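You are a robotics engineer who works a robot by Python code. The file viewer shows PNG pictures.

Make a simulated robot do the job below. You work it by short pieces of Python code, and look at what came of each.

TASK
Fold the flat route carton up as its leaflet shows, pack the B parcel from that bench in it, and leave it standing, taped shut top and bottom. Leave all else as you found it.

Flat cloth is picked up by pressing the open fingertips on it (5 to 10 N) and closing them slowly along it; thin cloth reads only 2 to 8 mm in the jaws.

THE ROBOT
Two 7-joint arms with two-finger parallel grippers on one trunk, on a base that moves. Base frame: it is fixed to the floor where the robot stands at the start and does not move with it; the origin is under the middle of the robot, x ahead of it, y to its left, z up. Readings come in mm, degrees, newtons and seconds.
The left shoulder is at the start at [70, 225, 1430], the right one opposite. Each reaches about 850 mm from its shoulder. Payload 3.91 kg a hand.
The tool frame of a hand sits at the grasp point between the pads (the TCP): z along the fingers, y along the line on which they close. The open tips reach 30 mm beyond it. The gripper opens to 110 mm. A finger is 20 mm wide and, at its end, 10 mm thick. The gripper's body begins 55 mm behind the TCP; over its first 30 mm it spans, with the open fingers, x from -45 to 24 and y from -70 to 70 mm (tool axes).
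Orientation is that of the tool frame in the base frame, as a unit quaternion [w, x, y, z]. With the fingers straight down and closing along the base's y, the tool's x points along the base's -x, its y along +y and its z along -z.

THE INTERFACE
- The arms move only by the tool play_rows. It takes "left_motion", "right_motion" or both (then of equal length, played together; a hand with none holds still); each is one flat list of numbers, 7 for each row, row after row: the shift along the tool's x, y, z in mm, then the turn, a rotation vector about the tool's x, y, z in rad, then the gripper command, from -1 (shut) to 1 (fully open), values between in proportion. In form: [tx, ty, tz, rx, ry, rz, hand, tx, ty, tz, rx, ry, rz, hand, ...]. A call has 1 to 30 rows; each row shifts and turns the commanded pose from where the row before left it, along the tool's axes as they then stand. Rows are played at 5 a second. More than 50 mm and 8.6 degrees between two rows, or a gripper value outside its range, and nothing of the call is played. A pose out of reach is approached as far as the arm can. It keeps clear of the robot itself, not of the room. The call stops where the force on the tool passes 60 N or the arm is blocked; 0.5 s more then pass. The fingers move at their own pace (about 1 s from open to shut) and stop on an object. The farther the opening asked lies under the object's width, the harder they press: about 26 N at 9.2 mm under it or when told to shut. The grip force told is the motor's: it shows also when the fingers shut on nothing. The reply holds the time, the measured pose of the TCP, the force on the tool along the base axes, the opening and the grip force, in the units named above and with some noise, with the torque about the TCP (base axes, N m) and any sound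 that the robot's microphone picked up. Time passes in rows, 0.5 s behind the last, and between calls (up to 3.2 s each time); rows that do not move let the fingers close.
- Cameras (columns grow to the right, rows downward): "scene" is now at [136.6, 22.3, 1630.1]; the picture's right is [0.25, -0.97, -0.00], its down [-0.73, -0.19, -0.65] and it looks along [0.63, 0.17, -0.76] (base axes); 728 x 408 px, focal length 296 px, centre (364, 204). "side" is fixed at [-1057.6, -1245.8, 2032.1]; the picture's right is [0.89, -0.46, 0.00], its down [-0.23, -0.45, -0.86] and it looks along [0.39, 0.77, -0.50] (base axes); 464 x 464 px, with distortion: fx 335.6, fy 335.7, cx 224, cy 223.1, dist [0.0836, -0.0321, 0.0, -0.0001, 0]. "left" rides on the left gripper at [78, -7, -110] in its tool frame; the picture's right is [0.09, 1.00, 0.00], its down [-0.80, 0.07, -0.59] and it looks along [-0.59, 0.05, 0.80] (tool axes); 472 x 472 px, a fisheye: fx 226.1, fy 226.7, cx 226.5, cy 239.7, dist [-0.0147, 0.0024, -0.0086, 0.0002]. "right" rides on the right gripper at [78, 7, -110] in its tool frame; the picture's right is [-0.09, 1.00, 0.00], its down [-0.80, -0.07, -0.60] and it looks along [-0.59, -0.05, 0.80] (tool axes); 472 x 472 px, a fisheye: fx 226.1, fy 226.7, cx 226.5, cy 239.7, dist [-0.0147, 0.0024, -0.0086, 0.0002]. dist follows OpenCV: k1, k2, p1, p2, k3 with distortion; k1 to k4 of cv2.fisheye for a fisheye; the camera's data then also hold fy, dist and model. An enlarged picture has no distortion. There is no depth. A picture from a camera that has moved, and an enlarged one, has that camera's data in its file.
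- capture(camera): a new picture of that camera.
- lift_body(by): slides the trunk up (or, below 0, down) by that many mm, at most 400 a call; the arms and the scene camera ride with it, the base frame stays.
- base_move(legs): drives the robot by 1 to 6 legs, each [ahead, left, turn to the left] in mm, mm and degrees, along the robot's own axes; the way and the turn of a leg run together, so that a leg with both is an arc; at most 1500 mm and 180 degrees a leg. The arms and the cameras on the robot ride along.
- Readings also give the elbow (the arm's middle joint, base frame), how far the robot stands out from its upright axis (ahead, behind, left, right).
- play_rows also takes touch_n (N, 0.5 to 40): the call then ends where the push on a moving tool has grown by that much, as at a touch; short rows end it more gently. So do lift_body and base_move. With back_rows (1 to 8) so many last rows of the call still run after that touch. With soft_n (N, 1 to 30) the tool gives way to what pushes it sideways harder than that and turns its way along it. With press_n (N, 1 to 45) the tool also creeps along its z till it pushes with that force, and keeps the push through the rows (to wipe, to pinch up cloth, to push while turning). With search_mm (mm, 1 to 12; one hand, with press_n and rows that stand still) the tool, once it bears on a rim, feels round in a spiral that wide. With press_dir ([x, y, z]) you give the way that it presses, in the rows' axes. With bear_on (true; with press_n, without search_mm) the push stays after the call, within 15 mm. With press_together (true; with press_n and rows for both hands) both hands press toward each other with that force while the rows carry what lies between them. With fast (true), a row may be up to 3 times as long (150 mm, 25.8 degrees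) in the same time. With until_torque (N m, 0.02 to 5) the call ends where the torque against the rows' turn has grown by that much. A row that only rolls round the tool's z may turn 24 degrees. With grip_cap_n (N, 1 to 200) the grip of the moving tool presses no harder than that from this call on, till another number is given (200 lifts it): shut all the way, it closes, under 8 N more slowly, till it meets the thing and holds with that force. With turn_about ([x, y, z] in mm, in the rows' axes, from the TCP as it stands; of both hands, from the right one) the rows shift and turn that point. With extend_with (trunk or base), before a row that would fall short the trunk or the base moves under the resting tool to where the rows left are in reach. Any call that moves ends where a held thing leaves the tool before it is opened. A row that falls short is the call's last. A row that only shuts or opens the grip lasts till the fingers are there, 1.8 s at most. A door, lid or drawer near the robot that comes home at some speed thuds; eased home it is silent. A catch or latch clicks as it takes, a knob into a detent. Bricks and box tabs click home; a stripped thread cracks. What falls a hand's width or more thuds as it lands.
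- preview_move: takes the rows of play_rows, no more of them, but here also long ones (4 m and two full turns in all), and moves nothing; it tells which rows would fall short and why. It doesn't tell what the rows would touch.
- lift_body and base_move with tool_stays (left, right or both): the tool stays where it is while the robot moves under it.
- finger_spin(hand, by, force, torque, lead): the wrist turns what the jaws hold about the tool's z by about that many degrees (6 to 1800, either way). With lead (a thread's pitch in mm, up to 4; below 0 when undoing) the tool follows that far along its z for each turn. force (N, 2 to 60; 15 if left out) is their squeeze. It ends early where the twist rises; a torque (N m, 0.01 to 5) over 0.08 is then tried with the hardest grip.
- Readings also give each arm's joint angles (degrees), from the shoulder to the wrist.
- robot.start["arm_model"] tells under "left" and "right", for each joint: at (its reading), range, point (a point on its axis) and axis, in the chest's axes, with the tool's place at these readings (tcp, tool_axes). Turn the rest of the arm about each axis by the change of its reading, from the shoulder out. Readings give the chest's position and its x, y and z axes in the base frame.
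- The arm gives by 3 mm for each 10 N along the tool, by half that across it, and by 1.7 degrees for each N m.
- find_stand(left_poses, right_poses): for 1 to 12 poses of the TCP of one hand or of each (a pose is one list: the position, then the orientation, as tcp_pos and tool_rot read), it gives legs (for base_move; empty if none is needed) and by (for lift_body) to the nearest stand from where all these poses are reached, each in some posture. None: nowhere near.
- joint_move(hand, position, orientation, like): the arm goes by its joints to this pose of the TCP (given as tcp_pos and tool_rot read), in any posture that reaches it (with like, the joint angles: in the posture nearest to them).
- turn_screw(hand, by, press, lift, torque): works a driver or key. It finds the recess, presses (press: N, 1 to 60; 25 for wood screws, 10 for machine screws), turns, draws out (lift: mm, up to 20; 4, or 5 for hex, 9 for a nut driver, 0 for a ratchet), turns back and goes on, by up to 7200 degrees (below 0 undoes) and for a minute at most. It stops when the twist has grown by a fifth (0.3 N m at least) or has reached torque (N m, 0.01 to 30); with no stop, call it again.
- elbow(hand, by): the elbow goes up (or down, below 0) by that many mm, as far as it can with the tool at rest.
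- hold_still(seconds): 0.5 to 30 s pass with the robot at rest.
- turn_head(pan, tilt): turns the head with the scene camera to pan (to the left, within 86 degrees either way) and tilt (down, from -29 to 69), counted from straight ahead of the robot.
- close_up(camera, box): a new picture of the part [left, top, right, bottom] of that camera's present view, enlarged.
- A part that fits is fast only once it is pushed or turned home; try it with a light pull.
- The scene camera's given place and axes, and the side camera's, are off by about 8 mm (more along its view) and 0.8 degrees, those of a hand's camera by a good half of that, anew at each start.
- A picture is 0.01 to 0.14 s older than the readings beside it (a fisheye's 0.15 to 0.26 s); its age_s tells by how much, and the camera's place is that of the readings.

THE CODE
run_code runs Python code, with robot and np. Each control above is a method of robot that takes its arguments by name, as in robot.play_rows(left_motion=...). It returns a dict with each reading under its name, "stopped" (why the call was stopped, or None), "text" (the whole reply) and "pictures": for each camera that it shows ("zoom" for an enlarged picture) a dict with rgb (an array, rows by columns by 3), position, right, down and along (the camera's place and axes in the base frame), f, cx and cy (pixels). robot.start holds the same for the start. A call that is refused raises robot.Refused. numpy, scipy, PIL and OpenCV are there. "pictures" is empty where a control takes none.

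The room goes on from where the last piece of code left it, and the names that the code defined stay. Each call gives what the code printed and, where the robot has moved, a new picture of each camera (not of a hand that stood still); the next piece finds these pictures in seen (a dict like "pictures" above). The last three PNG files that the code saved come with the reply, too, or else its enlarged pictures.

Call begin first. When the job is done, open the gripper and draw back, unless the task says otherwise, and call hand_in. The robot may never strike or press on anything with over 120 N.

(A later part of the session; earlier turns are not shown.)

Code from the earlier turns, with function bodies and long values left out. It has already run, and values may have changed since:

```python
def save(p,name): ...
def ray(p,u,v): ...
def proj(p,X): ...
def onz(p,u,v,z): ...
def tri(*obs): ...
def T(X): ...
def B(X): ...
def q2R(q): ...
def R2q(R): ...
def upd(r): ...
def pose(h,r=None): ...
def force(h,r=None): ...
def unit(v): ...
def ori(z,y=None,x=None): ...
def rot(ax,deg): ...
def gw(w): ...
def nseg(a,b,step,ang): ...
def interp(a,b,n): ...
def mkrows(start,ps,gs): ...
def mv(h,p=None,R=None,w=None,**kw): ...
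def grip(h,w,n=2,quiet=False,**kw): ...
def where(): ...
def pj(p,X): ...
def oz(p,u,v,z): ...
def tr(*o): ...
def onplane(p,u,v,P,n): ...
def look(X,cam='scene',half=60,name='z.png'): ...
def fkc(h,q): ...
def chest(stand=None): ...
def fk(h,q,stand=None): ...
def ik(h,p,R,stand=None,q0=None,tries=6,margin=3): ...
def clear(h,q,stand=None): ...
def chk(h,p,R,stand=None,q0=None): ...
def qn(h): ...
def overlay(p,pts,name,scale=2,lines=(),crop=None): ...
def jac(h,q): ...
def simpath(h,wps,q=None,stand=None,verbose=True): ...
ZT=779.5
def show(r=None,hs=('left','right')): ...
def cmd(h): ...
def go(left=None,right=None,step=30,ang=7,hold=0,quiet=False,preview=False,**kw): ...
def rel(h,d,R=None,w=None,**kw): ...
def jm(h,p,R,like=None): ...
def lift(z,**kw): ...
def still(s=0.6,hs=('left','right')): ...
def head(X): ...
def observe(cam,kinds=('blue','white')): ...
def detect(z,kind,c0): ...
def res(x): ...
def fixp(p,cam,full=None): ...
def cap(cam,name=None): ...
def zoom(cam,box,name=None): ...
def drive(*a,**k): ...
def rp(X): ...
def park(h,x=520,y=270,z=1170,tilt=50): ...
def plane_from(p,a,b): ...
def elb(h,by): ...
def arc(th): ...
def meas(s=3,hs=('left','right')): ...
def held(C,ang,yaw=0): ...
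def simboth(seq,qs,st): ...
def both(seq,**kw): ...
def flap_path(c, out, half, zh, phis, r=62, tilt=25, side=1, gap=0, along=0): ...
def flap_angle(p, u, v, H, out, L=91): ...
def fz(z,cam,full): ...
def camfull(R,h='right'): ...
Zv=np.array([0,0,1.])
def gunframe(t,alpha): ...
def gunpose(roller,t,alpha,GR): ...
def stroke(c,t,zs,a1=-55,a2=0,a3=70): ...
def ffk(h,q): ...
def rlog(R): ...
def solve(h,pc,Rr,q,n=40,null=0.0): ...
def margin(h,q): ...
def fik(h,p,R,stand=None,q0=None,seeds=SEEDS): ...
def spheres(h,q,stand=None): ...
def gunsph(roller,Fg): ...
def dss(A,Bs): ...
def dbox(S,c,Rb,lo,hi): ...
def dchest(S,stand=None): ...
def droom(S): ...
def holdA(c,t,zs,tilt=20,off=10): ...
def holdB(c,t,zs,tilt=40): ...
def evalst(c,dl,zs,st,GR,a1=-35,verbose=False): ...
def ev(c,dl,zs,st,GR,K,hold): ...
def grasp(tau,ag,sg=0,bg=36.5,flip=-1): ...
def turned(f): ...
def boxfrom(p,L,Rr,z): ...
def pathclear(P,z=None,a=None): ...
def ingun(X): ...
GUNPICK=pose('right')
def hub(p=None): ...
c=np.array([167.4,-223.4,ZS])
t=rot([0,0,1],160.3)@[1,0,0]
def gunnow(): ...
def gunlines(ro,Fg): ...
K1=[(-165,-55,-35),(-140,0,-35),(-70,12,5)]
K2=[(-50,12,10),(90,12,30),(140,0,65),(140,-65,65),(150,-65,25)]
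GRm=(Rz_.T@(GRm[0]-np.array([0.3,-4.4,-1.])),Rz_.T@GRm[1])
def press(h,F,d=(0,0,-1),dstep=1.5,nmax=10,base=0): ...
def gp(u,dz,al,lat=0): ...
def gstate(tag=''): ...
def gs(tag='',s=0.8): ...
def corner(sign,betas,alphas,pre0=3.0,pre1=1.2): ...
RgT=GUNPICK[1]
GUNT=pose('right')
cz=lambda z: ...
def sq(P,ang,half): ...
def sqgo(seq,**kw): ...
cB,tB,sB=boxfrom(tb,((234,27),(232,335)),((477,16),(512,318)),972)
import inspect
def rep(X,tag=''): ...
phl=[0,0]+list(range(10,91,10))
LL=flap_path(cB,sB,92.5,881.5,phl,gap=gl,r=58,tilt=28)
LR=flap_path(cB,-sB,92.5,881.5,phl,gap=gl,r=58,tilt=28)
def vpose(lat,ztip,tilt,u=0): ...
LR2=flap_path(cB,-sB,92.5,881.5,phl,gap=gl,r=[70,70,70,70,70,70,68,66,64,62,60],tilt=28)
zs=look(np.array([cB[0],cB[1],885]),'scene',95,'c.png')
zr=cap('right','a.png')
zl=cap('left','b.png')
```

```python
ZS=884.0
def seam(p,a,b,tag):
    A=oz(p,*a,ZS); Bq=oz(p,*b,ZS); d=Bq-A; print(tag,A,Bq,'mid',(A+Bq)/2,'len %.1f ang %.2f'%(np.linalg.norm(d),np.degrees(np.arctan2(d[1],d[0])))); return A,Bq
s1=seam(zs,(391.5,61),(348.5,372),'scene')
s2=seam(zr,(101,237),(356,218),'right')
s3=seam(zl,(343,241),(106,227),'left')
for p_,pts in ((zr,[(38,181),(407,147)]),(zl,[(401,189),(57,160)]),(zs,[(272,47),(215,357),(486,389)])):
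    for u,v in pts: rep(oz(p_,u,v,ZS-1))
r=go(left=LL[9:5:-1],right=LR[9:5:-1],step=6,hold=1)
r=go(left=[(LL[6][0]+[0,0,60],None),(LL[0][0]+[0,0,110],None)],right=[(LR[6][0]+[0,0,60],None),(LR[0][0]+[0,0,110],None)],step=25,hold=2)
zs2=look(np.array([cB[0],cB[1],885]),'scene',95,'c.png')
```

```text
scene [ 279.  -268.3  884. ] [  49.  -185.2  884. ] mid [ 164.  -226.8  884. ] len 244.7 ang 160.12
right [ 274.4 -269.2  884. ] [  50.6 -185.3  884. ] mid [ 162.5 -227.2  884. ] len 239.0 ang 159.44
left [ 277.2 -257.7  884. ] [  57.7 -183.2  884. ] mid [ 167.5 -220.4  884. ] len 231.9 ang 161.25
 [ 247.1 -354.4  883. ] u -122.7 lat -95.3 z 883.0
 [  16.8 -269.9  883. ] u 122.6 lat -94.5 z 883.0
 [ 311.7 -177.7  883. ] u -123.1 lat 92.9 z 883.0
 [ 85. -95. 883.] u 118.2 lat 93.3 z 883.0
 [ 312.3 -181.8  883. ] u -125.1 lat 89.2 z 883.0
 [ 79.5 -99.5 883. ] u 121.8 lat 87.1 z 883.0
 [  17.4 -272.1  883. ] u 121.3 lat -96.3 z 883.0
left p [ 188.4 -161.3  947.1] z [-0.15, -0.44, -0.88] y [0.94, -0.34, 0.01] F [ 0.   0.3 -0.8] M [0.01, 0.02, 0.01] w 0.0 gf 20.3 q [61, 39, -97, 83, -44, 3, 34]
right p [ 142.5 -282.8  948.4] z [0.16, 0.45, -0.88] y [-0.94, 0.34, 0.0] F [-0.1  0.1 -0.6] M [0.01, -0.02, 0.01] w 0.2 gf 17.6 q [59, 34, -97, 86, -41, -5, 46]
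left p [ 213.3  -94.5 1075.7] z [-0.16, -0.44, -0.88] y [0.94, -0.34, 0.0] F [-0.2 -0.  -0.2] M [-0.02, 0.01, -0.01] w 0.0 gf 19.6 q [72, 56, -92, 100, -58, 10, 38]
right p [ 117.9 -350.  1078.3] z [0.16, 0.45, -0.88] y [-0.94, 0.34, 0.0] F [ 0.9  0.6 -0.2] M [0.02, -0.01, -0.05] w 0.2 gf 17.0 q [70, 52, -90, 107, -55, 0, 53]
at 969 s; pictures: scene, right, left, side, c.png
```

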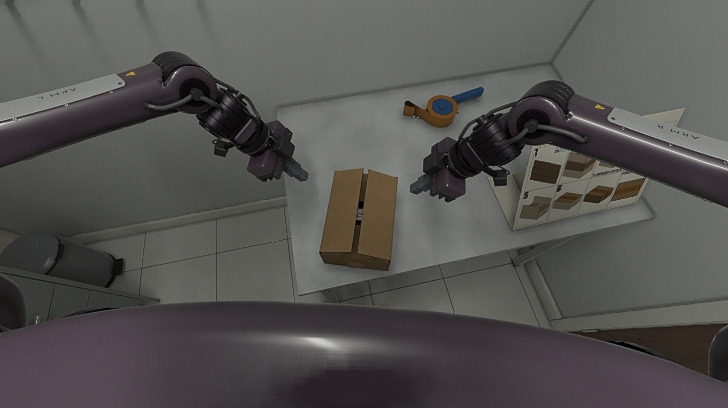

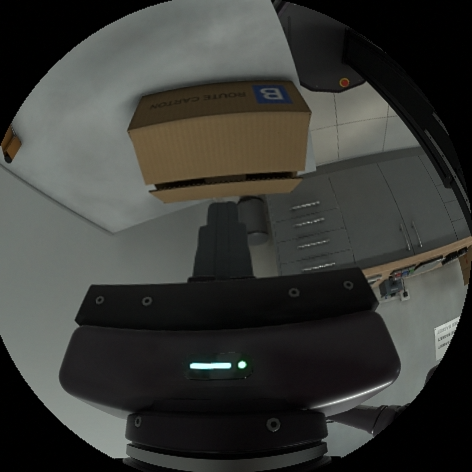

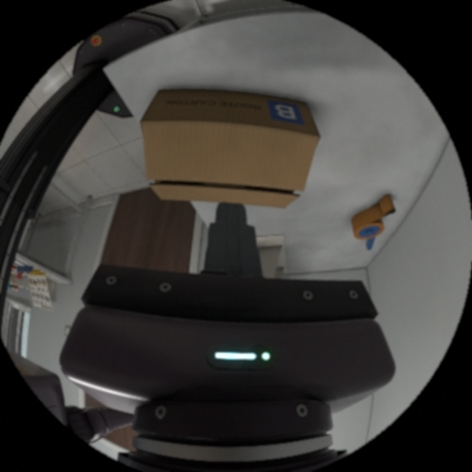

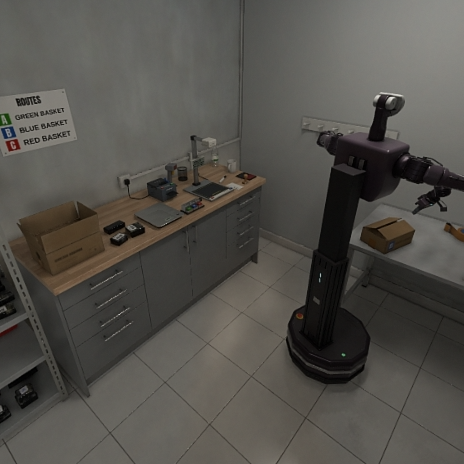

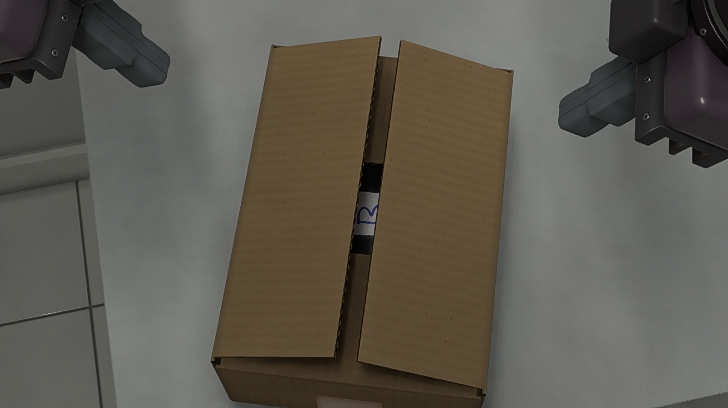

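```python
print('old',c,t)
c_old=c.copy()
c=np.array([164.0,-225.3,ZS]); a_=np.radians(160.1); t=np.array([np.cos(a_),np.sin(a_),0]); s_=np.cross(t,Zv)
d_=c-c_old; print(d_)
for x in (-270,-250,-230):
  for y in (-220,-200,-170):
    for z in (1210,1260):
        st=(x,y,0,z); print(st,ev(c,19.9,ZS,st,GRm,K1,'A'), int(np.hypot(x-45,y+65)))
for x in (-445,-425,-405):
  for y in (-200,-170):
    for z in (1210,1260):
        st=(x,y,0,z); print(st,ev(c,19.9,ZS,st,GRm,K2,'B'))
```

```text
old [ 167.4 -223.4  972.5] [-0.9  0.3  0. ]
[ -3.4  -1.9 -88.5]
(-270, -220, 0, 1210) (np.float64(23.86360688075212), (18, [24, 128, 19, 55])) 351
(-270, -220, 0, 1260) (np.float64(-12.869610482974153), (19, [-2, -25, 58, 55])) 351
(-270, -200, 0, 1210) (np.float64(23.439018378095177), (18, [23, 127, 19, 55])) 342
(-270, -200, 0, 1260) (np.float64(-13.881090202112185), (19, [-6, -27, 58, 55])) 342
(-270, -170, 0, 1210) (np.float64(21.180545140778406), (17, [21, 125, 19, 55])) 332
(-270, -170, 0, 1260) (-100, None) 332
(-250, -220, 0, 1210) (np.float64(23.849260068089908), (17, [33, 108, 19, 55])) 333
(-250, -220, 0, 1260) (np.float64(-9.108724160814717), (19, [18, -18, 58, 55])) 333
(-250, -200, 0, 1210) (np.float64(23.877418894962833), (17, [33, 107, 19, 55])) 324
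(-250, -200, 0, 1260) (np.float64(-13.957046186729505), (18, [16, -27, 58, 55])) 324
(-250, -170, 0, 1210) (np.float64(23.931143680224825), (17, [31, 105, 19, 55])) 313
(-250, -170, 0, 1260) (np.float64(-13.987566559884698), (18, [14, -27, 58, 55])) 313
(-230, -220, 0, 1210) (np.float64(23.83137131564421), (17, [34, 88, 19, 55])) 315
(-230, -220, 0, 1260) (np.float64(-13.775281802290408), (18, [28, -27, 58, 55])) 315
(-230, -200, 0, 1210) (np.float64(23.86559012922776), (17, [34, 88, 19, 55])) 306
(-230, -200, 0, 1260) (np.float64(-10.116193203018568), (18, [27, -20, 58, 55])) 306
(-230, -170, 0, 1210) (np.float64(23.796275240631648), (17, [34, 85, 19, 55])) 294
(-230, -170, 0, 1260) (np.float64(-17.044249705185905), (17, [25, -34, 58, 55])) 294
(-445, -200, 0, 1210) (np.float64(22.10447719813388), (14, [28, 56, 60, 79]))
(-445, -200, 0, 1260) (np.float64(12.825722367360857), (8, [35, 56, 60, 79]))
(-445, -170, 0, 1210) (np.float64(21.07930379813245), (14, [26, 56, 60, 79]))
(-445, -170, 0, 1260) (np.float64(9.721545361107438), (6, [34, 56, 60, 79]))
(-425, -200, 0, 1210) (np.float64(18.224752164592147), (20, [25, 36, 60, 79]))
(-425, -200, 0, 1260) (np.float64(18.224752164592147), (15, [32, 36, 60, 79]))
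(-425, -170, 0, 1210) (np.float64(18.224752164592147), (17, [23, 36, 60, 79]))
(-425, -170, 0, 1260) (np.float64(18.224752164592147), (14, [31, 36, 60, 79]))
(-405, -200, 0, 1210) (np.float64(8.224752164592147), (26, [22, 16, 60, 79]))
(-405, -200, 0, 1260) (np.float64(8.224752164592147), (22, [30, 16, 60, 79]))
(-405, -170, 0, 1210) (np.float64(8.224752164592147), (22, [20, 16, 60, 79]))
(-405, -170, 0, 1260) (np.float64(8.224752164592147), (19, [28, 16, 60, 79]))
at 969 s; pictures: none, as the robot has not moved
```

```python
go(left=[(cmd('left')[0]+[0,0,40],None,36)],right=[(cmd('right')[0]+[0,0,40],None,48)],hold=3,quiet=True)
park('left',500,280,1200)
drive(-290,-200,0)
print(GUNT, RgT, GUNPICK)
p_=rp([575,-288,1012]); m,q=fik('right',p_,RgT,q0=[26,17,-27,75,12,-96,84]); print(p_,m,np.round(q),droom(spheres('right',q)))
```

```text
left p [ 281.6    3.  1216.1] z [0.73, -0.22, -0.64] y [0.29, 0.96, -0.0] F [-0.1 -0.5 -0.1] M [0.04, -0.01, 0.03] w 36.1 gf 0.1 q [-1, 51, 5, 131, -61, -51, 96]
at (array([-289.1, -199.2]), 0.40000000000000213, 1443.6) None
(array([ 559.8, -675.4,  813.5]), array([[-0.2,  1. ,  0.1],
       [ 0.9,  0.2, -0.4],
       [-0.4, -0. , -0.9]])) [[-0.2  1.   0.1]
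 [ 0.9  0.2 -0.4]
 [-0.4 -0.  -0.9]] (array([ 575.2, -906.7,  812.7]), array([[-0.2,  1. ,  0.1],
       [ 0.9,  0.2, -0.4],
       [-0.4, -0. , -0.9]]))
[ 287.9 -483.2 1025.6] 18.83147036751943 [ 28.  17. -30.  72.  23. -96.  77.] {'leaf': 173, 'table': 248, 'wall': 330}
at 976 s; pictures: scene, right, left, side
```

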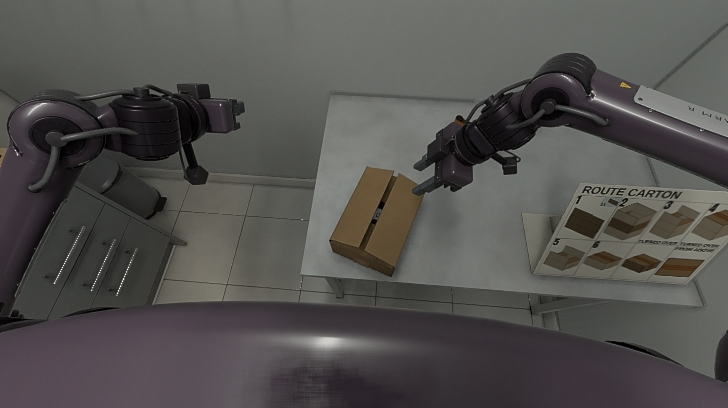

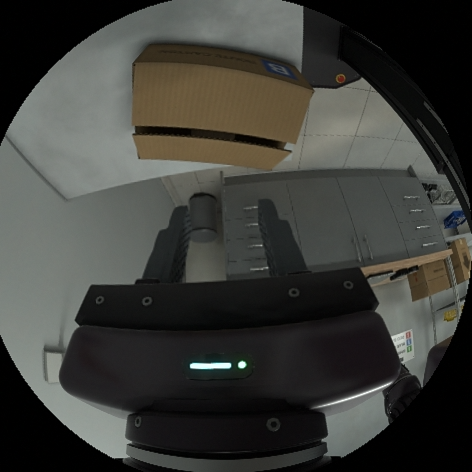

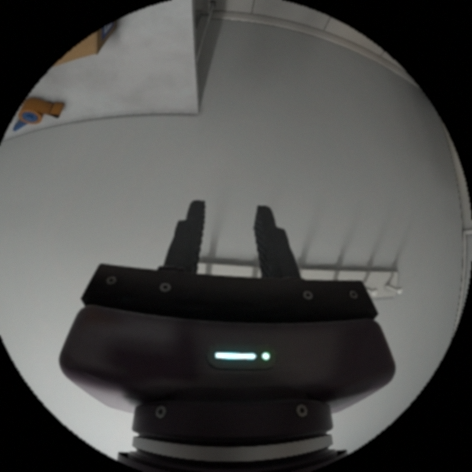

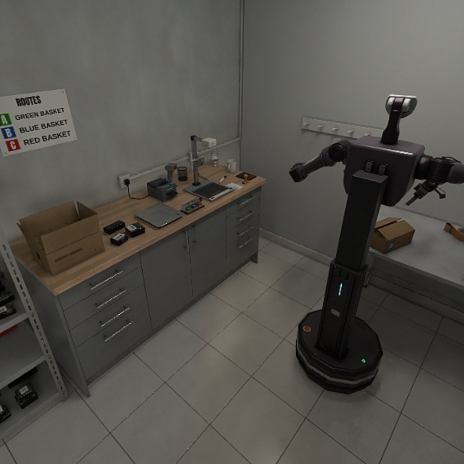

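```python
Rb_=np.stack([t,s_,Zv],1)
def dcart(S,top=925): return int(dbox(S,np.array([c[0],c[1],0]),Rb_,[-129,-95,780],[129,95,top]))
def jsim(h,q1,stand=None,extra=None):
    q0=np.array(qn(h)); w={}; o='left' if h=='right' else 'right'; So=spheres(o,qn(o),stand)
    for f in np.linspace(0,1,15):
        S=spheres(h,q0+(np.array(q1)-q0)*f,stand); d=droom(S); d['cart']=dcart(S); d['other']=int(dss(S,So))
        for k,v in d.items(): w[k]=min(w.get(k,1e9),v)
    return w
p_=rp([575,-288,1040]); m,q=fik('right',p_,RgT,q0=[26,17,-27,75,12,-96,84]); print(m,np.round(q)); w=jsim('right',q); print(w)
if min(w.values())>60:
    jm('right',p_,RgT,like=q)
    print(pathclear([(-150,-330),(-37,-385)]))
```

```text
14.656506204068151 [  29.   18.  -29.   76.   20. -100.   79.]
{'leaf': 181, 'table': 276, 'wall': 279, 'cart': 172, 'other': 248}
right p [ 288.7 -481.3 1054.3] z [0.07, -0.42, -0.91] y [0.98, 0.18, -0.0] F [ 0.5 -0.4  0.3] M [0.01, 0.02, 0.01] w 48.2 gf 0.0 q [28, 19, -30, 79, 22, -102, 78]
{'lleaf': 556, 'ltable': 424, 'lwall': 236, 'rleaf': 95, 'rtable': 279, 'rwall': 86, 'leg': 323}
at 979 s; pictures: scene, right, side
```

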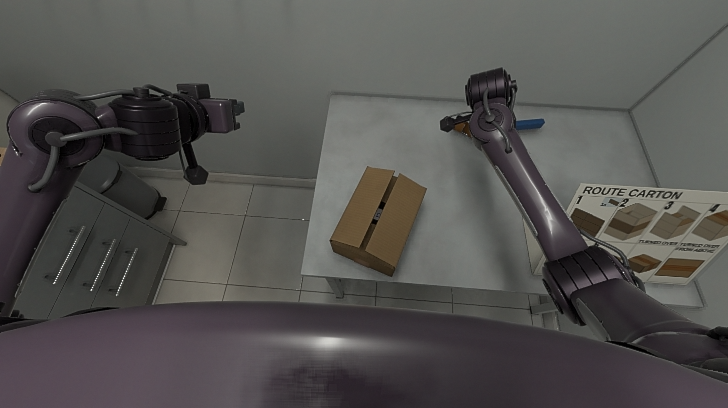

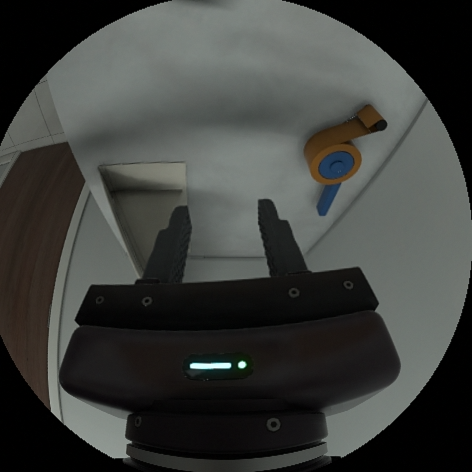

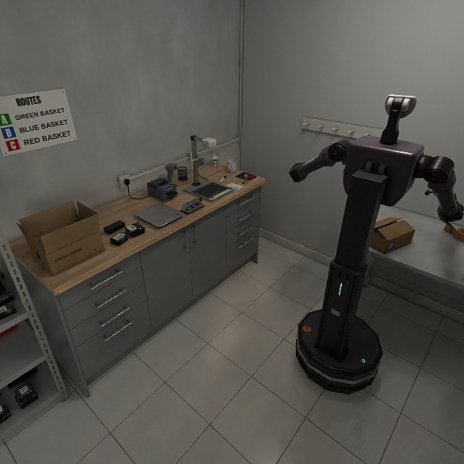

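```python
drive(-150,-330); drive(-37,-385,0)
simpath('right',[(GUNT[0]+[0,0,180],RgT),(GUNT[0]+[0,0,105],RgT)])
r=go(right=[(GUNT[0]+[0,0,180],RgT),(GUNT[0]+[0,0,105],RgT)],step=20,hold=2)
print(droom(spheres('right',qn('right'))),where())
head(GUNT[0])
zr=cap('right','a.png'); zs=look(GUNT[0]+[0,60,0],'scene',90,'c.png')
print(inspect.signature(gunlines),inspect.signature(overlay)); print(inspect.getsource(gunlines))
```

```text
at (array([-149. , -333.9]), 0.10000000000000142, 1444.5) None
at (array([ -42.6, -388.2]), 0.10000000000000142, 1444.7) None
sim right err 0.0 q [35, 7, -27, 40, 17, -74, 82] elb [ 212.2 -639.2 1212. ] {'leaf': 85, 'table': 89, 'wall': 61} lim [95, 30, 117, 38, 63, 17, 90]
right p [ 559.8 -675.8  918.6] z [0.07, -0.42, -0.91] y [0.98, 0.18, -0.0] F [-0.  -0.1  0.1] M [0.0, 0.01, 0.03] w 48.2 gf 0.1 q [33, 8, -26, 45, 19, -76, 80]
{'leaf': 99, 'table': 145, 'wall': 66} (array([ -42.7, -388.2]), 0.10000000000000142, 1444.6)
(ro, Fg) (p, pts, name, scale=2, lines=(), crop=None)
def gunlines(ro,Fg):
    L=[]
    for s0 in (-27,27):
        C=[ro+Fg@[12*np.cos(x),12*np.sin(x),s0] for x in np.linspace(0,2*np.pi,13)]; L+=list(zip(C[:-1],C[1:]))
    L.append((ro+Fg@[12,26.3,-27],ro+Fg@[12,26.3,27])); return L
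at 988 s; pictures: scene, right, left, side, a.png, c.png
```

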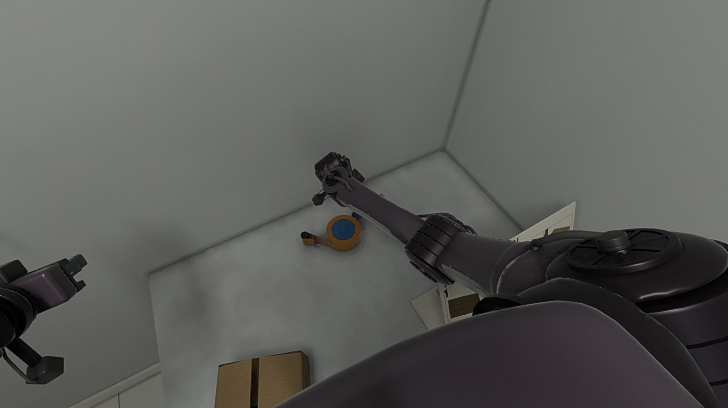

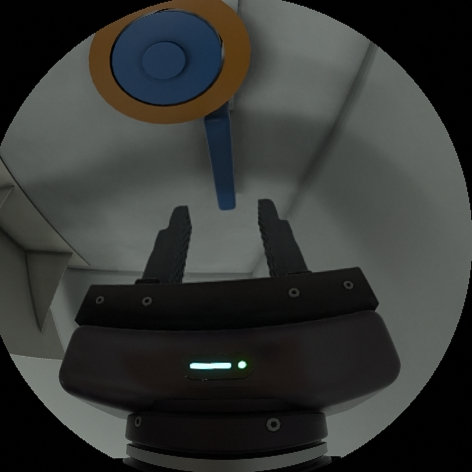

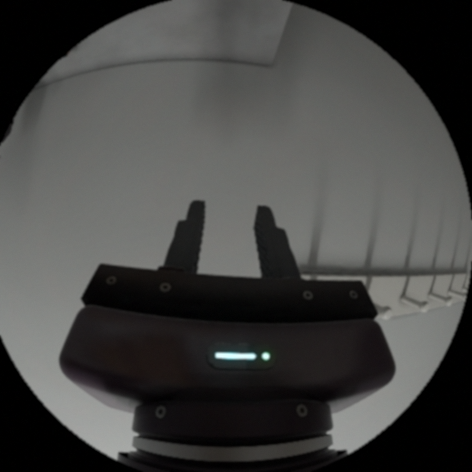

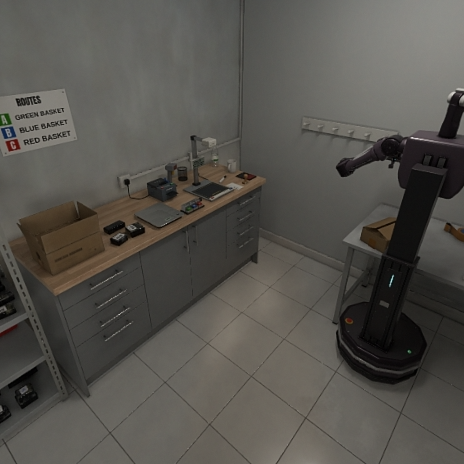

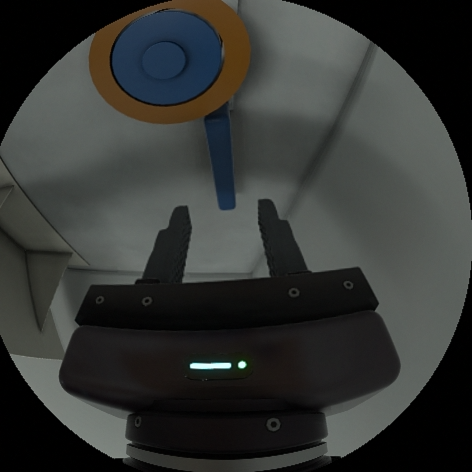

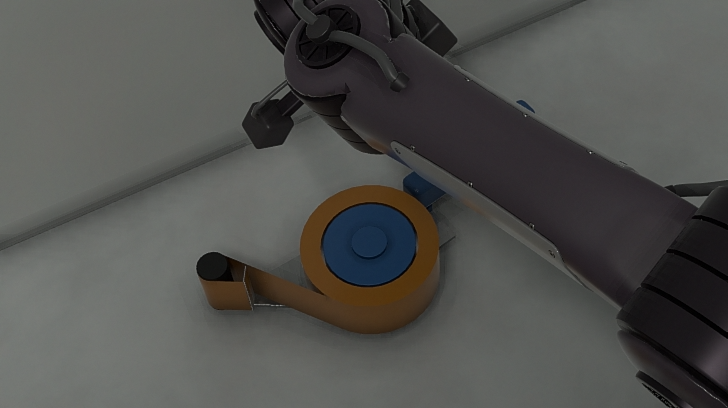

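```python
Fg=RgT@GRm[1].T; ro=GUNT[0]-Fg@GRm[0]; print(ro,np.round(Fg,2))
for s0 in (-27,27): print(pj(zs,ro+Fg@[0,0,s0]))
print(oz(zs,212,266,ZT+56))
lift(1385)
print(pose('right')[0],droom(spheres('right',qn('right'))))
simpath('right',[(GUNT[0]+[0,0,-0.8],RgT)])
r=go(right=[(GUNT[0]+[0,0,12],RgT)],step=8,hold=2)
print(hub())
```

```text
[ 561.7 -484.5  809.8] [[ 0.2 -1.  -0. ]
 [-1.  -0.2 -0. ]
 [-0.  -0.  -1. ]]
[209.3 260.8]
[220.6 293.8]
[ 557.3 -484.7  835.5]
at (array([ -42.7, -388.2]), 0.10000000000000142, 1384.1) None
[ 560.1 -677.1  860. ] {'leaf': 39, 'table': 85, 'wall': 66}
sim right err 0.1 q [44, 1, -27, 16, 12, -60, 88] elb [ 245.9 -610.3 1181.9] {'leaf': 33, 'table': -15, 'wall': 61} lim [101, 24, 120, 14, 67, 43, 84]
right p [ 559.1 -674.3  824.4] z [0.08, -0.42, -0.9] y [0.98, 0.18, 0.0] F [-0.5  0.2 -0.9] M [-0.02, -0.01, 0.01] w 48.2 gf 0.0 q [35, 6, -26, 34, 17, -68, 84]
([132.7, 124.9], [29, 37, 208, 173, 28191])
at 991 s; pictures: scene, right, left, side
```

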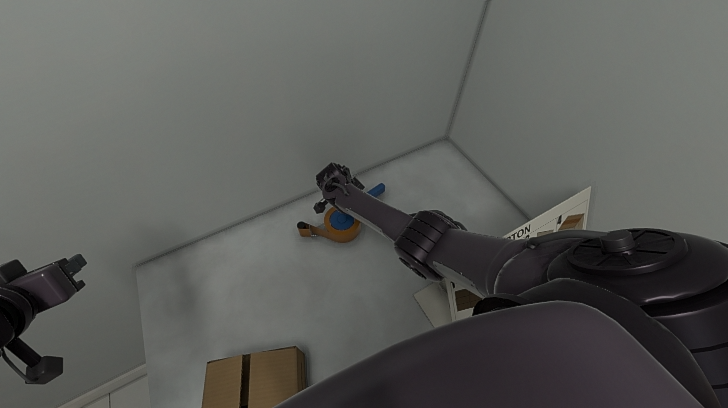

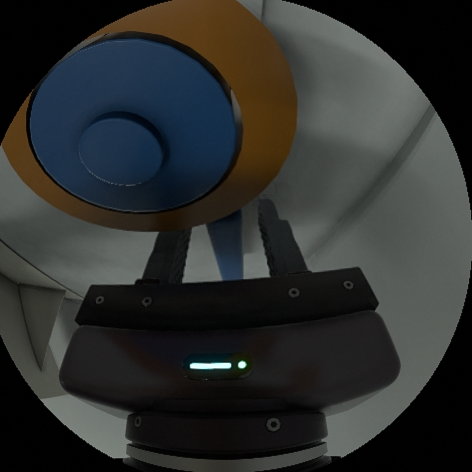

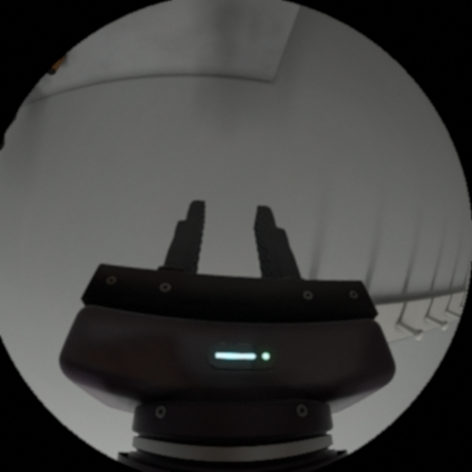

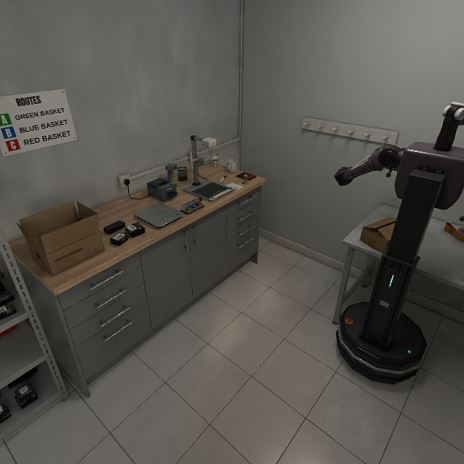

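```python
r=go(right=[(GUNT[0]+[0,0,-0.6],RgT)],step=4,hold=3)
print(hub())
grip('right',26); grip('right',0); still(0.8,('right',))
print(hub())
```

```text
right p [ 558.5 -675.6  813. ] z [0.08, -0.42, -0.9] y [0.98, 0.18, 0.0] F [-0.1 -0.1  0.8] M [0.01, -0.0, -0.01] w 48.2 gf 0.1 q [38, 4, -26, 28, 15, -64, 85]
([123.6, 143.2], [9, 48, 231, 187, 32846])
right p [ 558.  -675.5  813.1] z [0.07, -0.42, -0.9] y [0.98, 0.18, -0.0] F [0.2 0.3 0.4] M [0.01, 0.02, 0.02] w 26.3 gf 0.1 q [37, 4, -26, 28, 16, -65, 85]
right p [ 558.8 -675.2  812.9] z [0.07, -0.43, -0.9] y [0.98, 0.17, -0.0] F [ 0.5 -0.1  1.6] M [0.23, 0.17, -0.07] w 21.9 gf 26.0 q [38, 4, -26, 28, 16, -64, 85]
right p [ 558.5 -675.   812.8] z [0.07, -0.43, -0.9] y [0.99, 0.17, -0.0] F [1.1 0.6 0.3] M [-0.22, -0.02, -0.01] w 21.9 gf 25.8 q [38, 4, -27, 28, 16, -64, 85]
([121.8, 145.2], [7, 50, 230, 185, 32818])
at 996 s; pictures: scene, right, side
```

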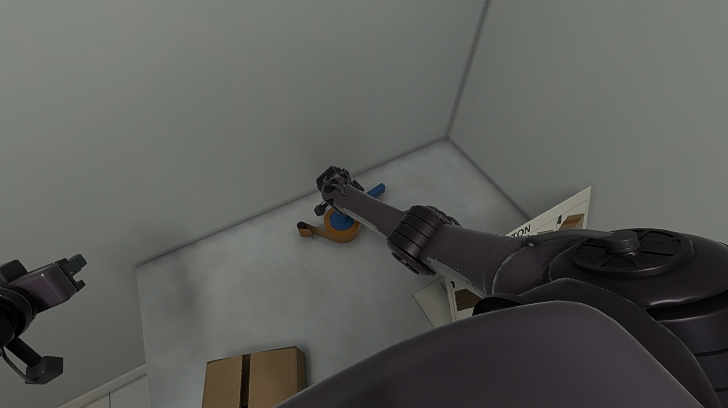

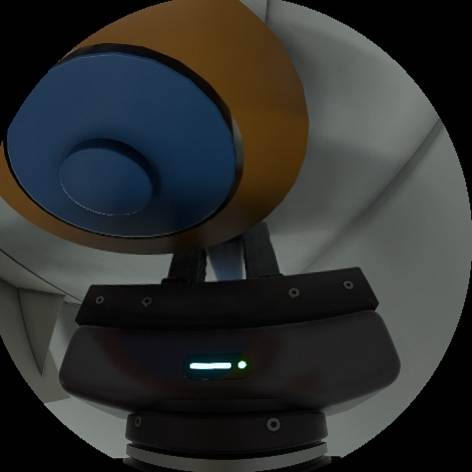

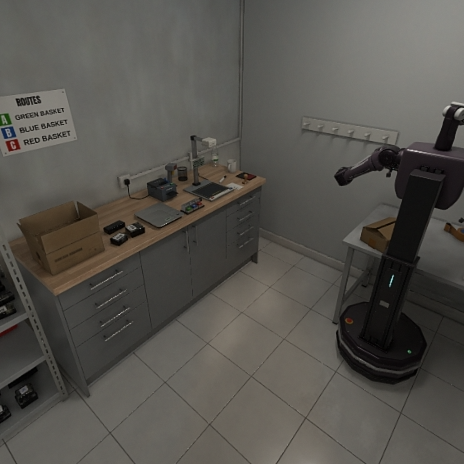

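```python
r=go(right=[(GUNT[0]+[0,0,30],RgT)],step=6,hold=2); print(hub())
lift(1438)
r=go(right=[(np.array([540,-665,1000.]),RgT)],step=15,hold=2); print(hub())
print(pathclear([(-100,-380)]))
drive(-100,-380,0)
up=gunpose(c,t,-35,GRm)[1]
pa=np.array([476,-662,1000.]); pb=np.array([480,-520,1200.]); mid=interp((pa,RgT),(pb,up),2)[0]
wps=[(pa,RgT),(mid[0]+[0,0,20],mid[1]),(pb,up)]
q=simpath('right',wps)
print(pose('right')[0])
```

```text
right p [ 558.4 -674.3  844.3] z [0.07, -0.43, -0.9] y [0.99, 0.17, -0.0] F [ 0.1 -0.1 -3.9] M [-0.24, -0.12, 0.01] w 21.9 gf 25.9 q [33, 7, -27, 41, 19, -72, 81]
([121.0, 144.6], [7, 51, 230, 184, 32088])
at (array([ -42.7, -388.2]), 0.10000000000000142, 1438.2) None
right p [ 539.4 -666.6 1001.5] z [0.07, -0.42, -0.9] y [0.98, 0.18, -0.0] F [-0.2 -0.1 -4.2] M [-0.25, -0.17, 0.02] w 21.9 gf 25.5 q [27, 16, -30, 71, 23, -94, 78]
([121.8, 145.2], [7, 50, 230, 185, 32724])
{'lleaf': 537, 'ltable': 418, 'lwall': 241, 'rleaf': 84, 'rtable': 226, 'rwall': 88, 'leg': 334}
at (array([ -99.8, -378.6]), -0.1999999999999993, 1438.8) None
sim right err 0.0 q [11, 20, -3, 80, -48, 35, 54] elb [  39.7 -707.5 1166.5] {'leaf': 48, 'table': 171, 'wall': 144} lim [60, 31, 117, 35, 36, 22, 94]
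[ 478.1 -659.9 1002.8]
at 1004 s; pictures: scene, right, left, side
```

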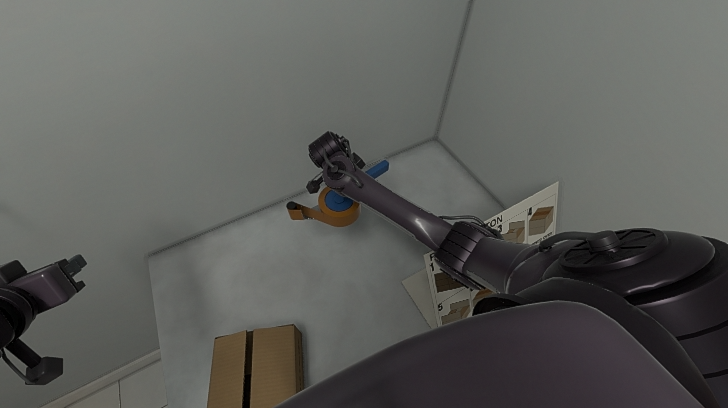

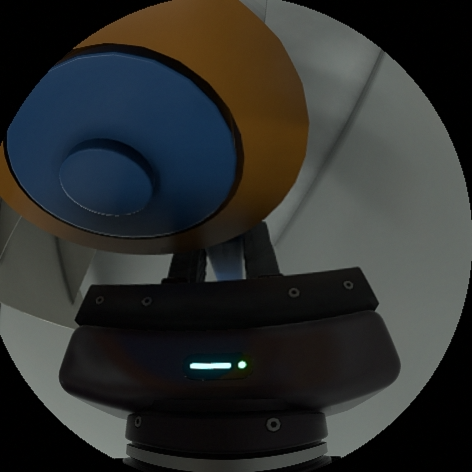

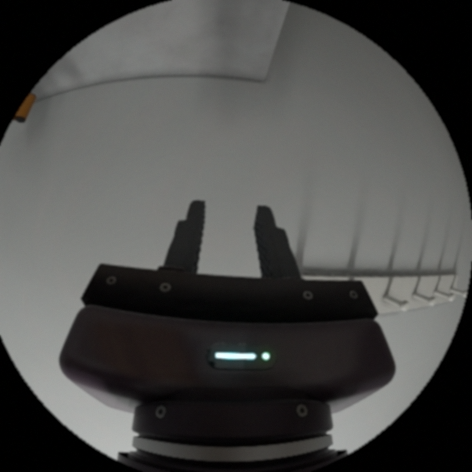

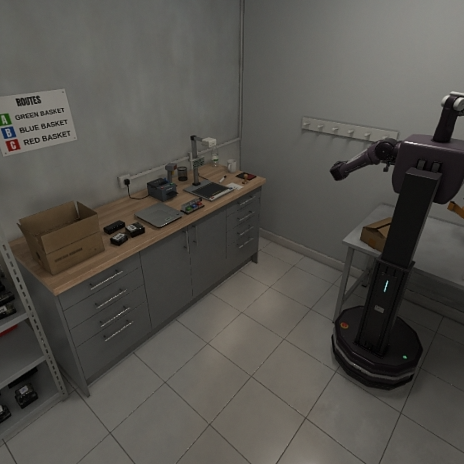

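```python
r=go(right=wps[:2],step=20,ang=5,hold=1); print(droom(spheres('right',qn('right'))))
if not r['bad']:
    r=go(right=wps[2:],step=20,ang=5,hold=2); print(droom(spheres('right',qn('right'))),hub())
    print(pathclear([(-200,-300),(-252,-202)]))
    drive(-200,-300); drive(-252,-202,0)
    gs()
    head(c)
```

```text
right p [ 478.9 -591.8 1121.2] z [0.88, 0.14, -0.46] y [0.28, 0.63, 0.72] F [ 0.4  0.9 -4.3] M [-0.15, -0.23, 0.0] w 21.9 gf 25.5 q [-6, 7, 2, 111, -17, -40, 68]
{'leaf': 90, 'table': 306, 'wall': 221}
right p [ 481.5 -521.5 1201.6] z [0.55, 0.76, 0.35] y [-0.76, 0.28, 0.59] F [-0.3  0.3 -4.1] M [-0.07, -0.1, 0.0] w 21.9 gf 26.0 q [9, 20, -1, 83, -49, 35, 54]
{'leaf': 63, 'table': 299, 'wall': 191} ([121.9, 145.2], [8, 52, 229, 183, 30790])
{'lleaf': 538, 'ltable': 418, 'lwall': 296, 'rleaf': 62, 'rtable': 299, 'rwall': 191, 'leg': 326}
at (array([-200.5, -299.4]), 0.3000000000000007, 1439.3) None
at (array([-248.7, -200.7]), 0.0, 1439.2) None
 roller u -57.6 lat -52.1 dz 186.1 al -35.1 Ft -0.1 Fs -0.0 Fz 0.0 Ms -0.12 w 21.9 | L Ft 0.2 Fz 0.2 [9, 20, -1, 83, -49, 35, 54]
at 1018 s; pictures: scene, right, left, side
```

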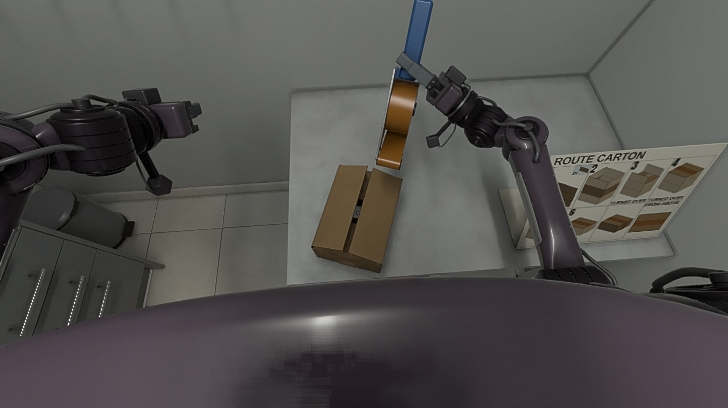

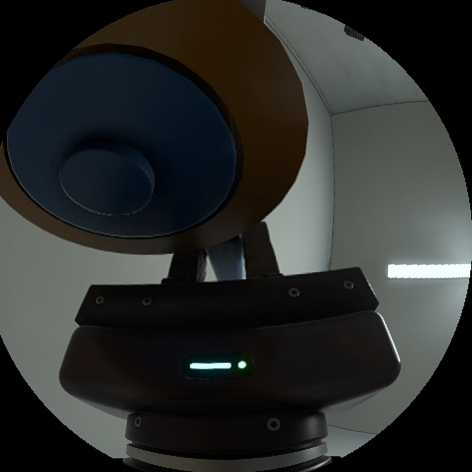

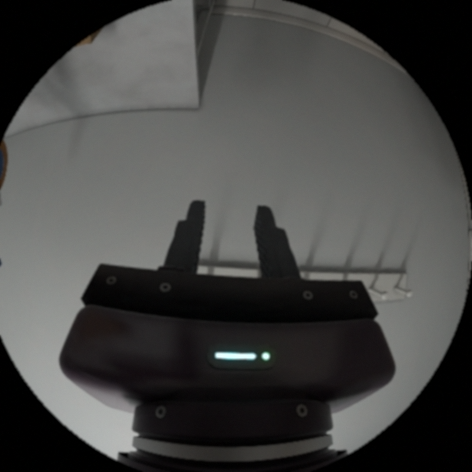

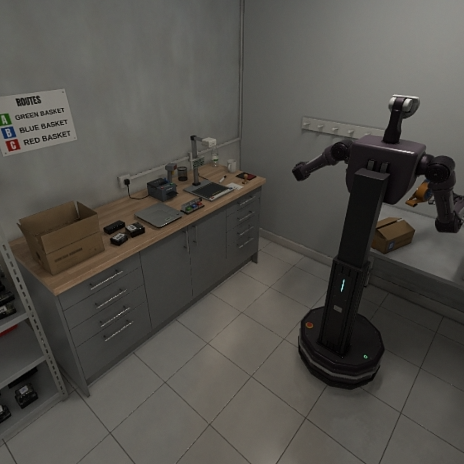

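```python
st1=(*where()[0],where()[1],1211.5)
q=simpath('right',[gp(-180,240,-38)])
stm=(*where()[0],where()[1],where()[2])
def simseq(seq,q,st):
    for (u,dz,al) in seq:
        q=simpath('right',[gp(u,dz,al)],q=q,stand=st,verbose=False); P=fk('right',q,st)[0]
        S=spheres('right',q,st); Sg=gunsph(c+t*u+Zv*dz,gunframe(t,al))
        print((round(u),round(dz),al),'err %.1f'%np.linalg.norm(P-gp(u,dz,al)[0]),np.round(q).astype(int).tolist(),int(margin('right',q)),droom(S),'gun table',droom(Sg)['table'],'cart',dcart(S,886),'chest',int(dchest(Sg,st)))
    return q
q=simseq([(-180,12,-38),(-175,-55,-40),(-137,-55,-40),(-137,-4,-36),(-128,10,-16),(-80,11,8)],q,st1)
HA=[x for x in holdA(c,t,ZS+6,tilt=45,off=-10) if x[1][2,0]>0][0]
for dz in (0,60,100,150):
    m,ql=fik('left',HA[0]+[0,0,dz],HA[1],st1,q0=[68,54,-77,133,-62,-48,-49]); print(dz,m,np.round(ql),int(dchest(spheres('left',ql,st1)[5:],st1)))
print(HA)
```

```text
sim right err 0.0 q [43, 18, -15, 45, -49, 39, 55] elb [  29.1 -513.1 1244.3] {'leaf': 105, 'table': 285, 'wall': 198} lim [79, 41, 132, 43, 35, 76, 116]
(-180, 12, -38) err 0.0 [43, 18, -15, 45, -49, 40, 55] 29 {'leaf': 85, 'table': 118, 'wall': 196} gun table 83 cart 99 chest 386
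(-175, -55, -40) err 0.1 [50, 16, -29, 24, -45, 56, 53] 9 {'leaf': 98, 'table': 49, 'wall': 198} gun table 15 cart 89 chest 395
(-137, -55, -40) err 0.1 [36, 15, -12, 43, -53, 41, 46] 27 {'leaf': 95, 'table': 49, 'wall': 234} gun table 15 cart 51 chest 361
(-137, -4, -36) err 0.0 [32, 15, -5, 59, -53, 32, 50] 26 {'leaf': 92, 'table': 104, 'wall': 239} gun table 67 cart 53 chest 349
(-128, 10, -16) err 0.0 [24, 17, -4, 77, -53, 33, 40] 28 {'leaf': 95, 'table': 125, 'wall': 280} gun table 84 cart 53 chest 338
(-80, 11, 8) err 0.0 [10, 20, -6, 101, -52, 33, 24] 31 {'leaf': 119, 'table': 133, 'wall': 383} gun table 89 cart 52 chest 288
0 18.75224103545797 [ 35.  30. -66. 125. -48. -77. -77.] 50
60 15.021210096281308 [ 108.   12. -112.  129.  -69.  -42.    5.] 46
100 12.510099050490737 [ 118.   12. -110.  131.  -68.  -33.    9.] 35
150 10.941382727826465 [ 127.   15. -106.  133.  -68.  -22.    9.] 23
(array([ 153.5, -221.5,  911.2]), array([[ 0.7, -0.3,  0.7],
       [-0.2, -0.9, -0.2],
       [ 0.7, -0. , -0.7]]))
at 1018 s; pictures: none, as the robot has not moved
```

```python
r=go(right=[gp(-165,275,-38)],step=20,hold=1)
lift(1211.5); gs()
print(droom(spheres('right',qn('right'))))
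head(c+t*-80)
zs=look(c+t*-120+Zv*20,'scene',80,'c.png')
ro,Fg=gunnow()
L=gunlines(ro,Fg)
cs=[c+t*a+s_*b+Zv*-1 for a,b in ((-128.5,94),(-128.5,-94),(128.5,-94),(128.5,94))]
L+=list(zip(cs,cs[1:]+cs[:1]))
overlay(zs,[],'a.png',scale=1.5,lines=L)
```

```text
right p [ 455.7 -333.6 1282.7] z [0.56, 0.76, 0.33] y [-0.73, 0.27, 0.63] F [-0.1  0.3 -4.3] M [-0.05, -0.11, 0.0] w 21.9 gf 26.0 q [36, 18, -8, 62, -49, 30, 60]
at (array([-248.7, -200.7]), 0.0, 1213.1) None
 roller u -164.7 lat 0.7 dz 47.4 al -37.9 Ft 0.1 Fs -0.2 Fz -0.9 Ms -0.14 w 21.9 | L Ft -0.2 Fz 0.9 [36, 17, -8, 61, -49, 30, 60]
{'leaf': 83, 'table': 156, 'wall': 216}
Traceback (most recent call last):
  File "code161", line 10, in <module>
    overlay(zs,[],'a.png',scale=1.5,lines=L)
    ~~~~~~~^^^^^^^^^^^^^^^^^^^^^^^^^^^^^^^^^
  File "code11", line 4, in overlay
    im=Image.fromarray(p['rgb']).resize((p['rgb'].shape[1]*scale,p['rgb'].shape[0]*scale),Image.LANCZOS); d=ImageDraw.Draw(im)
TypeError: 'float' object cannot be interpreted as an integer
at 1026 s; pictures: scene, right, left, side, c.png
```

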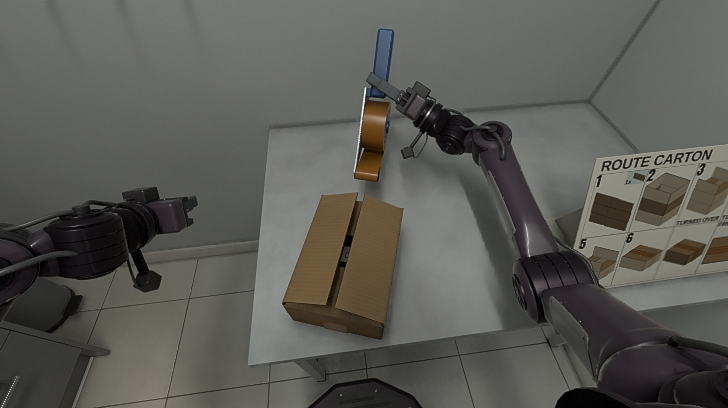

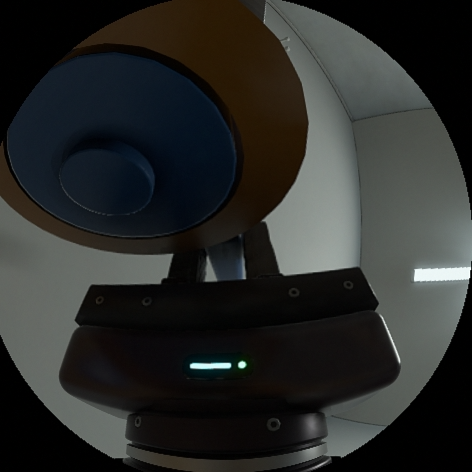

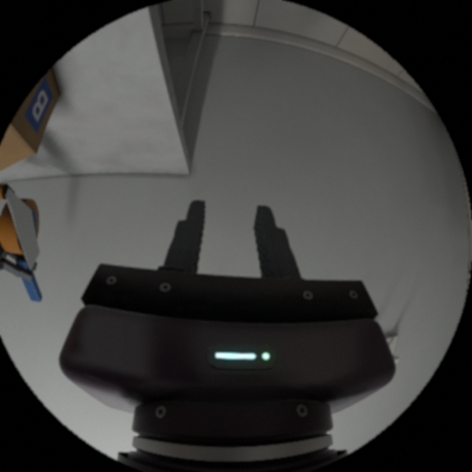

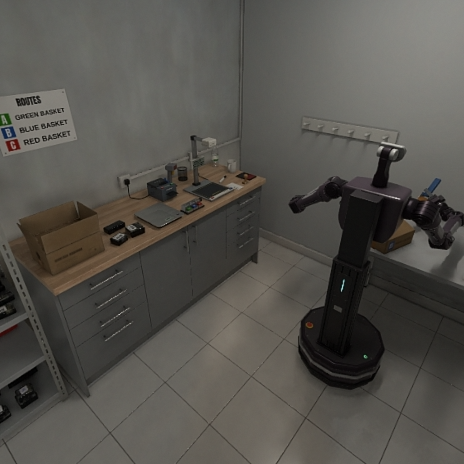

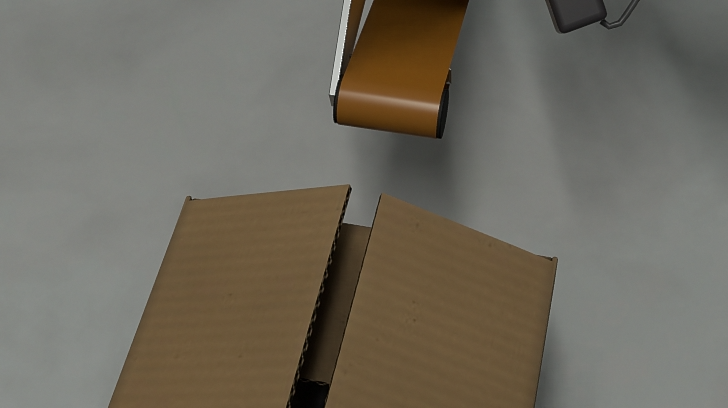

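```python
overlay(zs,[],'a.png',scale=2,lines=L)
zf=cap('scene'); overlay(zf,[],'b.png',scale=3,lines=L,crop=None)
for u,v in ((187,196),(557,258)): X=oz(zs,u,v,ZS-1.5); print((X-c)@t,(X-c)@s_)
for off in ([0,0,55],[0,0,55]+s_*100,[0,0,70]+s_*180-t*40):
    p_=HA[0]+off
    for q0 in ([68,54,-77,133,-62,-48,-49],[35,30,-66,125,-48,-77,-77]):
        e,ql=solve('left',chest()[1].T@(p_-chest()[0]),chest()[1].T@HA[1],q0); print(np.round(off),round(e,1),np.round(ql),int(margin('left',ql)),jsim('left',ql))
```

```text
-124.84396727441369 91.63988074326349
-124.570249427651 -93.6712703044223
[ 0  0 55] 0.1 [ 101.   15. -108.  128.  -73.  -45.    2.] 10 {'leaf': 354, 'table': 183, 'wall': 438, 'cart': 38, 'other': 157}
[ 0  0 55] 0.2 [ 12.  10. -37. 129. -66. -90. -92.] 15 {'leaf': 382, 'table': 135, 'wall': 446, 'cart': 8, 'other': 189}
[34. 94. 55.] 0.1 [ 68.  49. -78. 133. -66. -52. -43.] 10 {'leaf': 468, 'table': 183, 'wall': 442, 'cart': 39, 'other': 251}
[34. 94. 55.] 0.1 [   1.   -0.   -7.  132.  -83.  -81. -106.] 0 {'leaf': 471, 'table': 149, 'wall': 446, 'cart': 35, 'other': 265}
[ 99. 156.  70.] 0.0 [ 69.  60. -75. 126. -54. -38. -62.] 17 {'leaf': 523, 'table': 198, 'wall': 424, 'cart': 83, 'other': 263}
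[ 99. 156.  70.] 0.0 [ 31.  45. -30. 124. -72. -48. -75.] 11 {'leaf': 531, 'table': 185, 'wall': 427, 'cart': 83, 'other': 276}
at 1026 s; pictures: a.png
```

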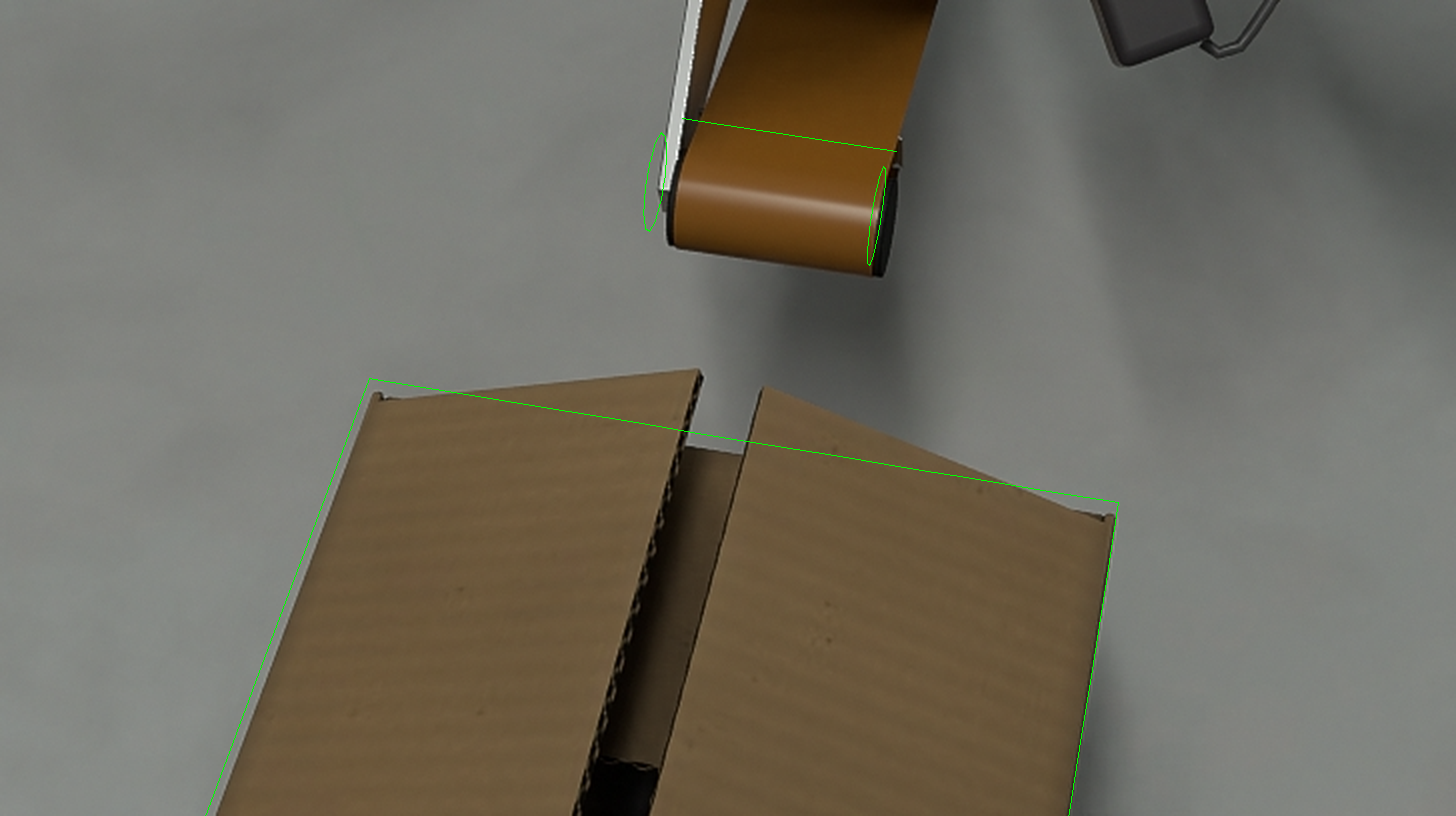

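```python
p_=HA[0]+[0,0,70]+s_*180-t*40
jm('left',p_,HA[1],like=[69,60,-75,126,-54,-38,-62])
wps=[(HA[0]+[0,0,55]+s_*90-t*20,HA[1],40),(HA[0]+[0,0,52]-t*5,HA[1]),(HA[0]+[0,0,10],HA[1])]
simpath('left',wps)
go(left=wps,preview=True)
```

```text
left p [252.8 -64.9 980.1] z [0.66, -0.24, -0.71] y [-0.34, -0.94, -0.0] F [-0.2  1.4  0.4] M [-0.04, -0.01, -0.01] w 36.1 gf 0.0 q [66, 61, -71, 128, -56, -39, -62]
sim left err 0.1 q [86, 19, -105, 124, -71, -57, -10] elb [ 106.5  101.9 1187.7] {'leaf': 376, 'table': 95, 'wall': 432} lim [80, 41, 42, 15, 4, 58, 113]
every row is in reach
at 1030 s; pictures: scene, left, side
```

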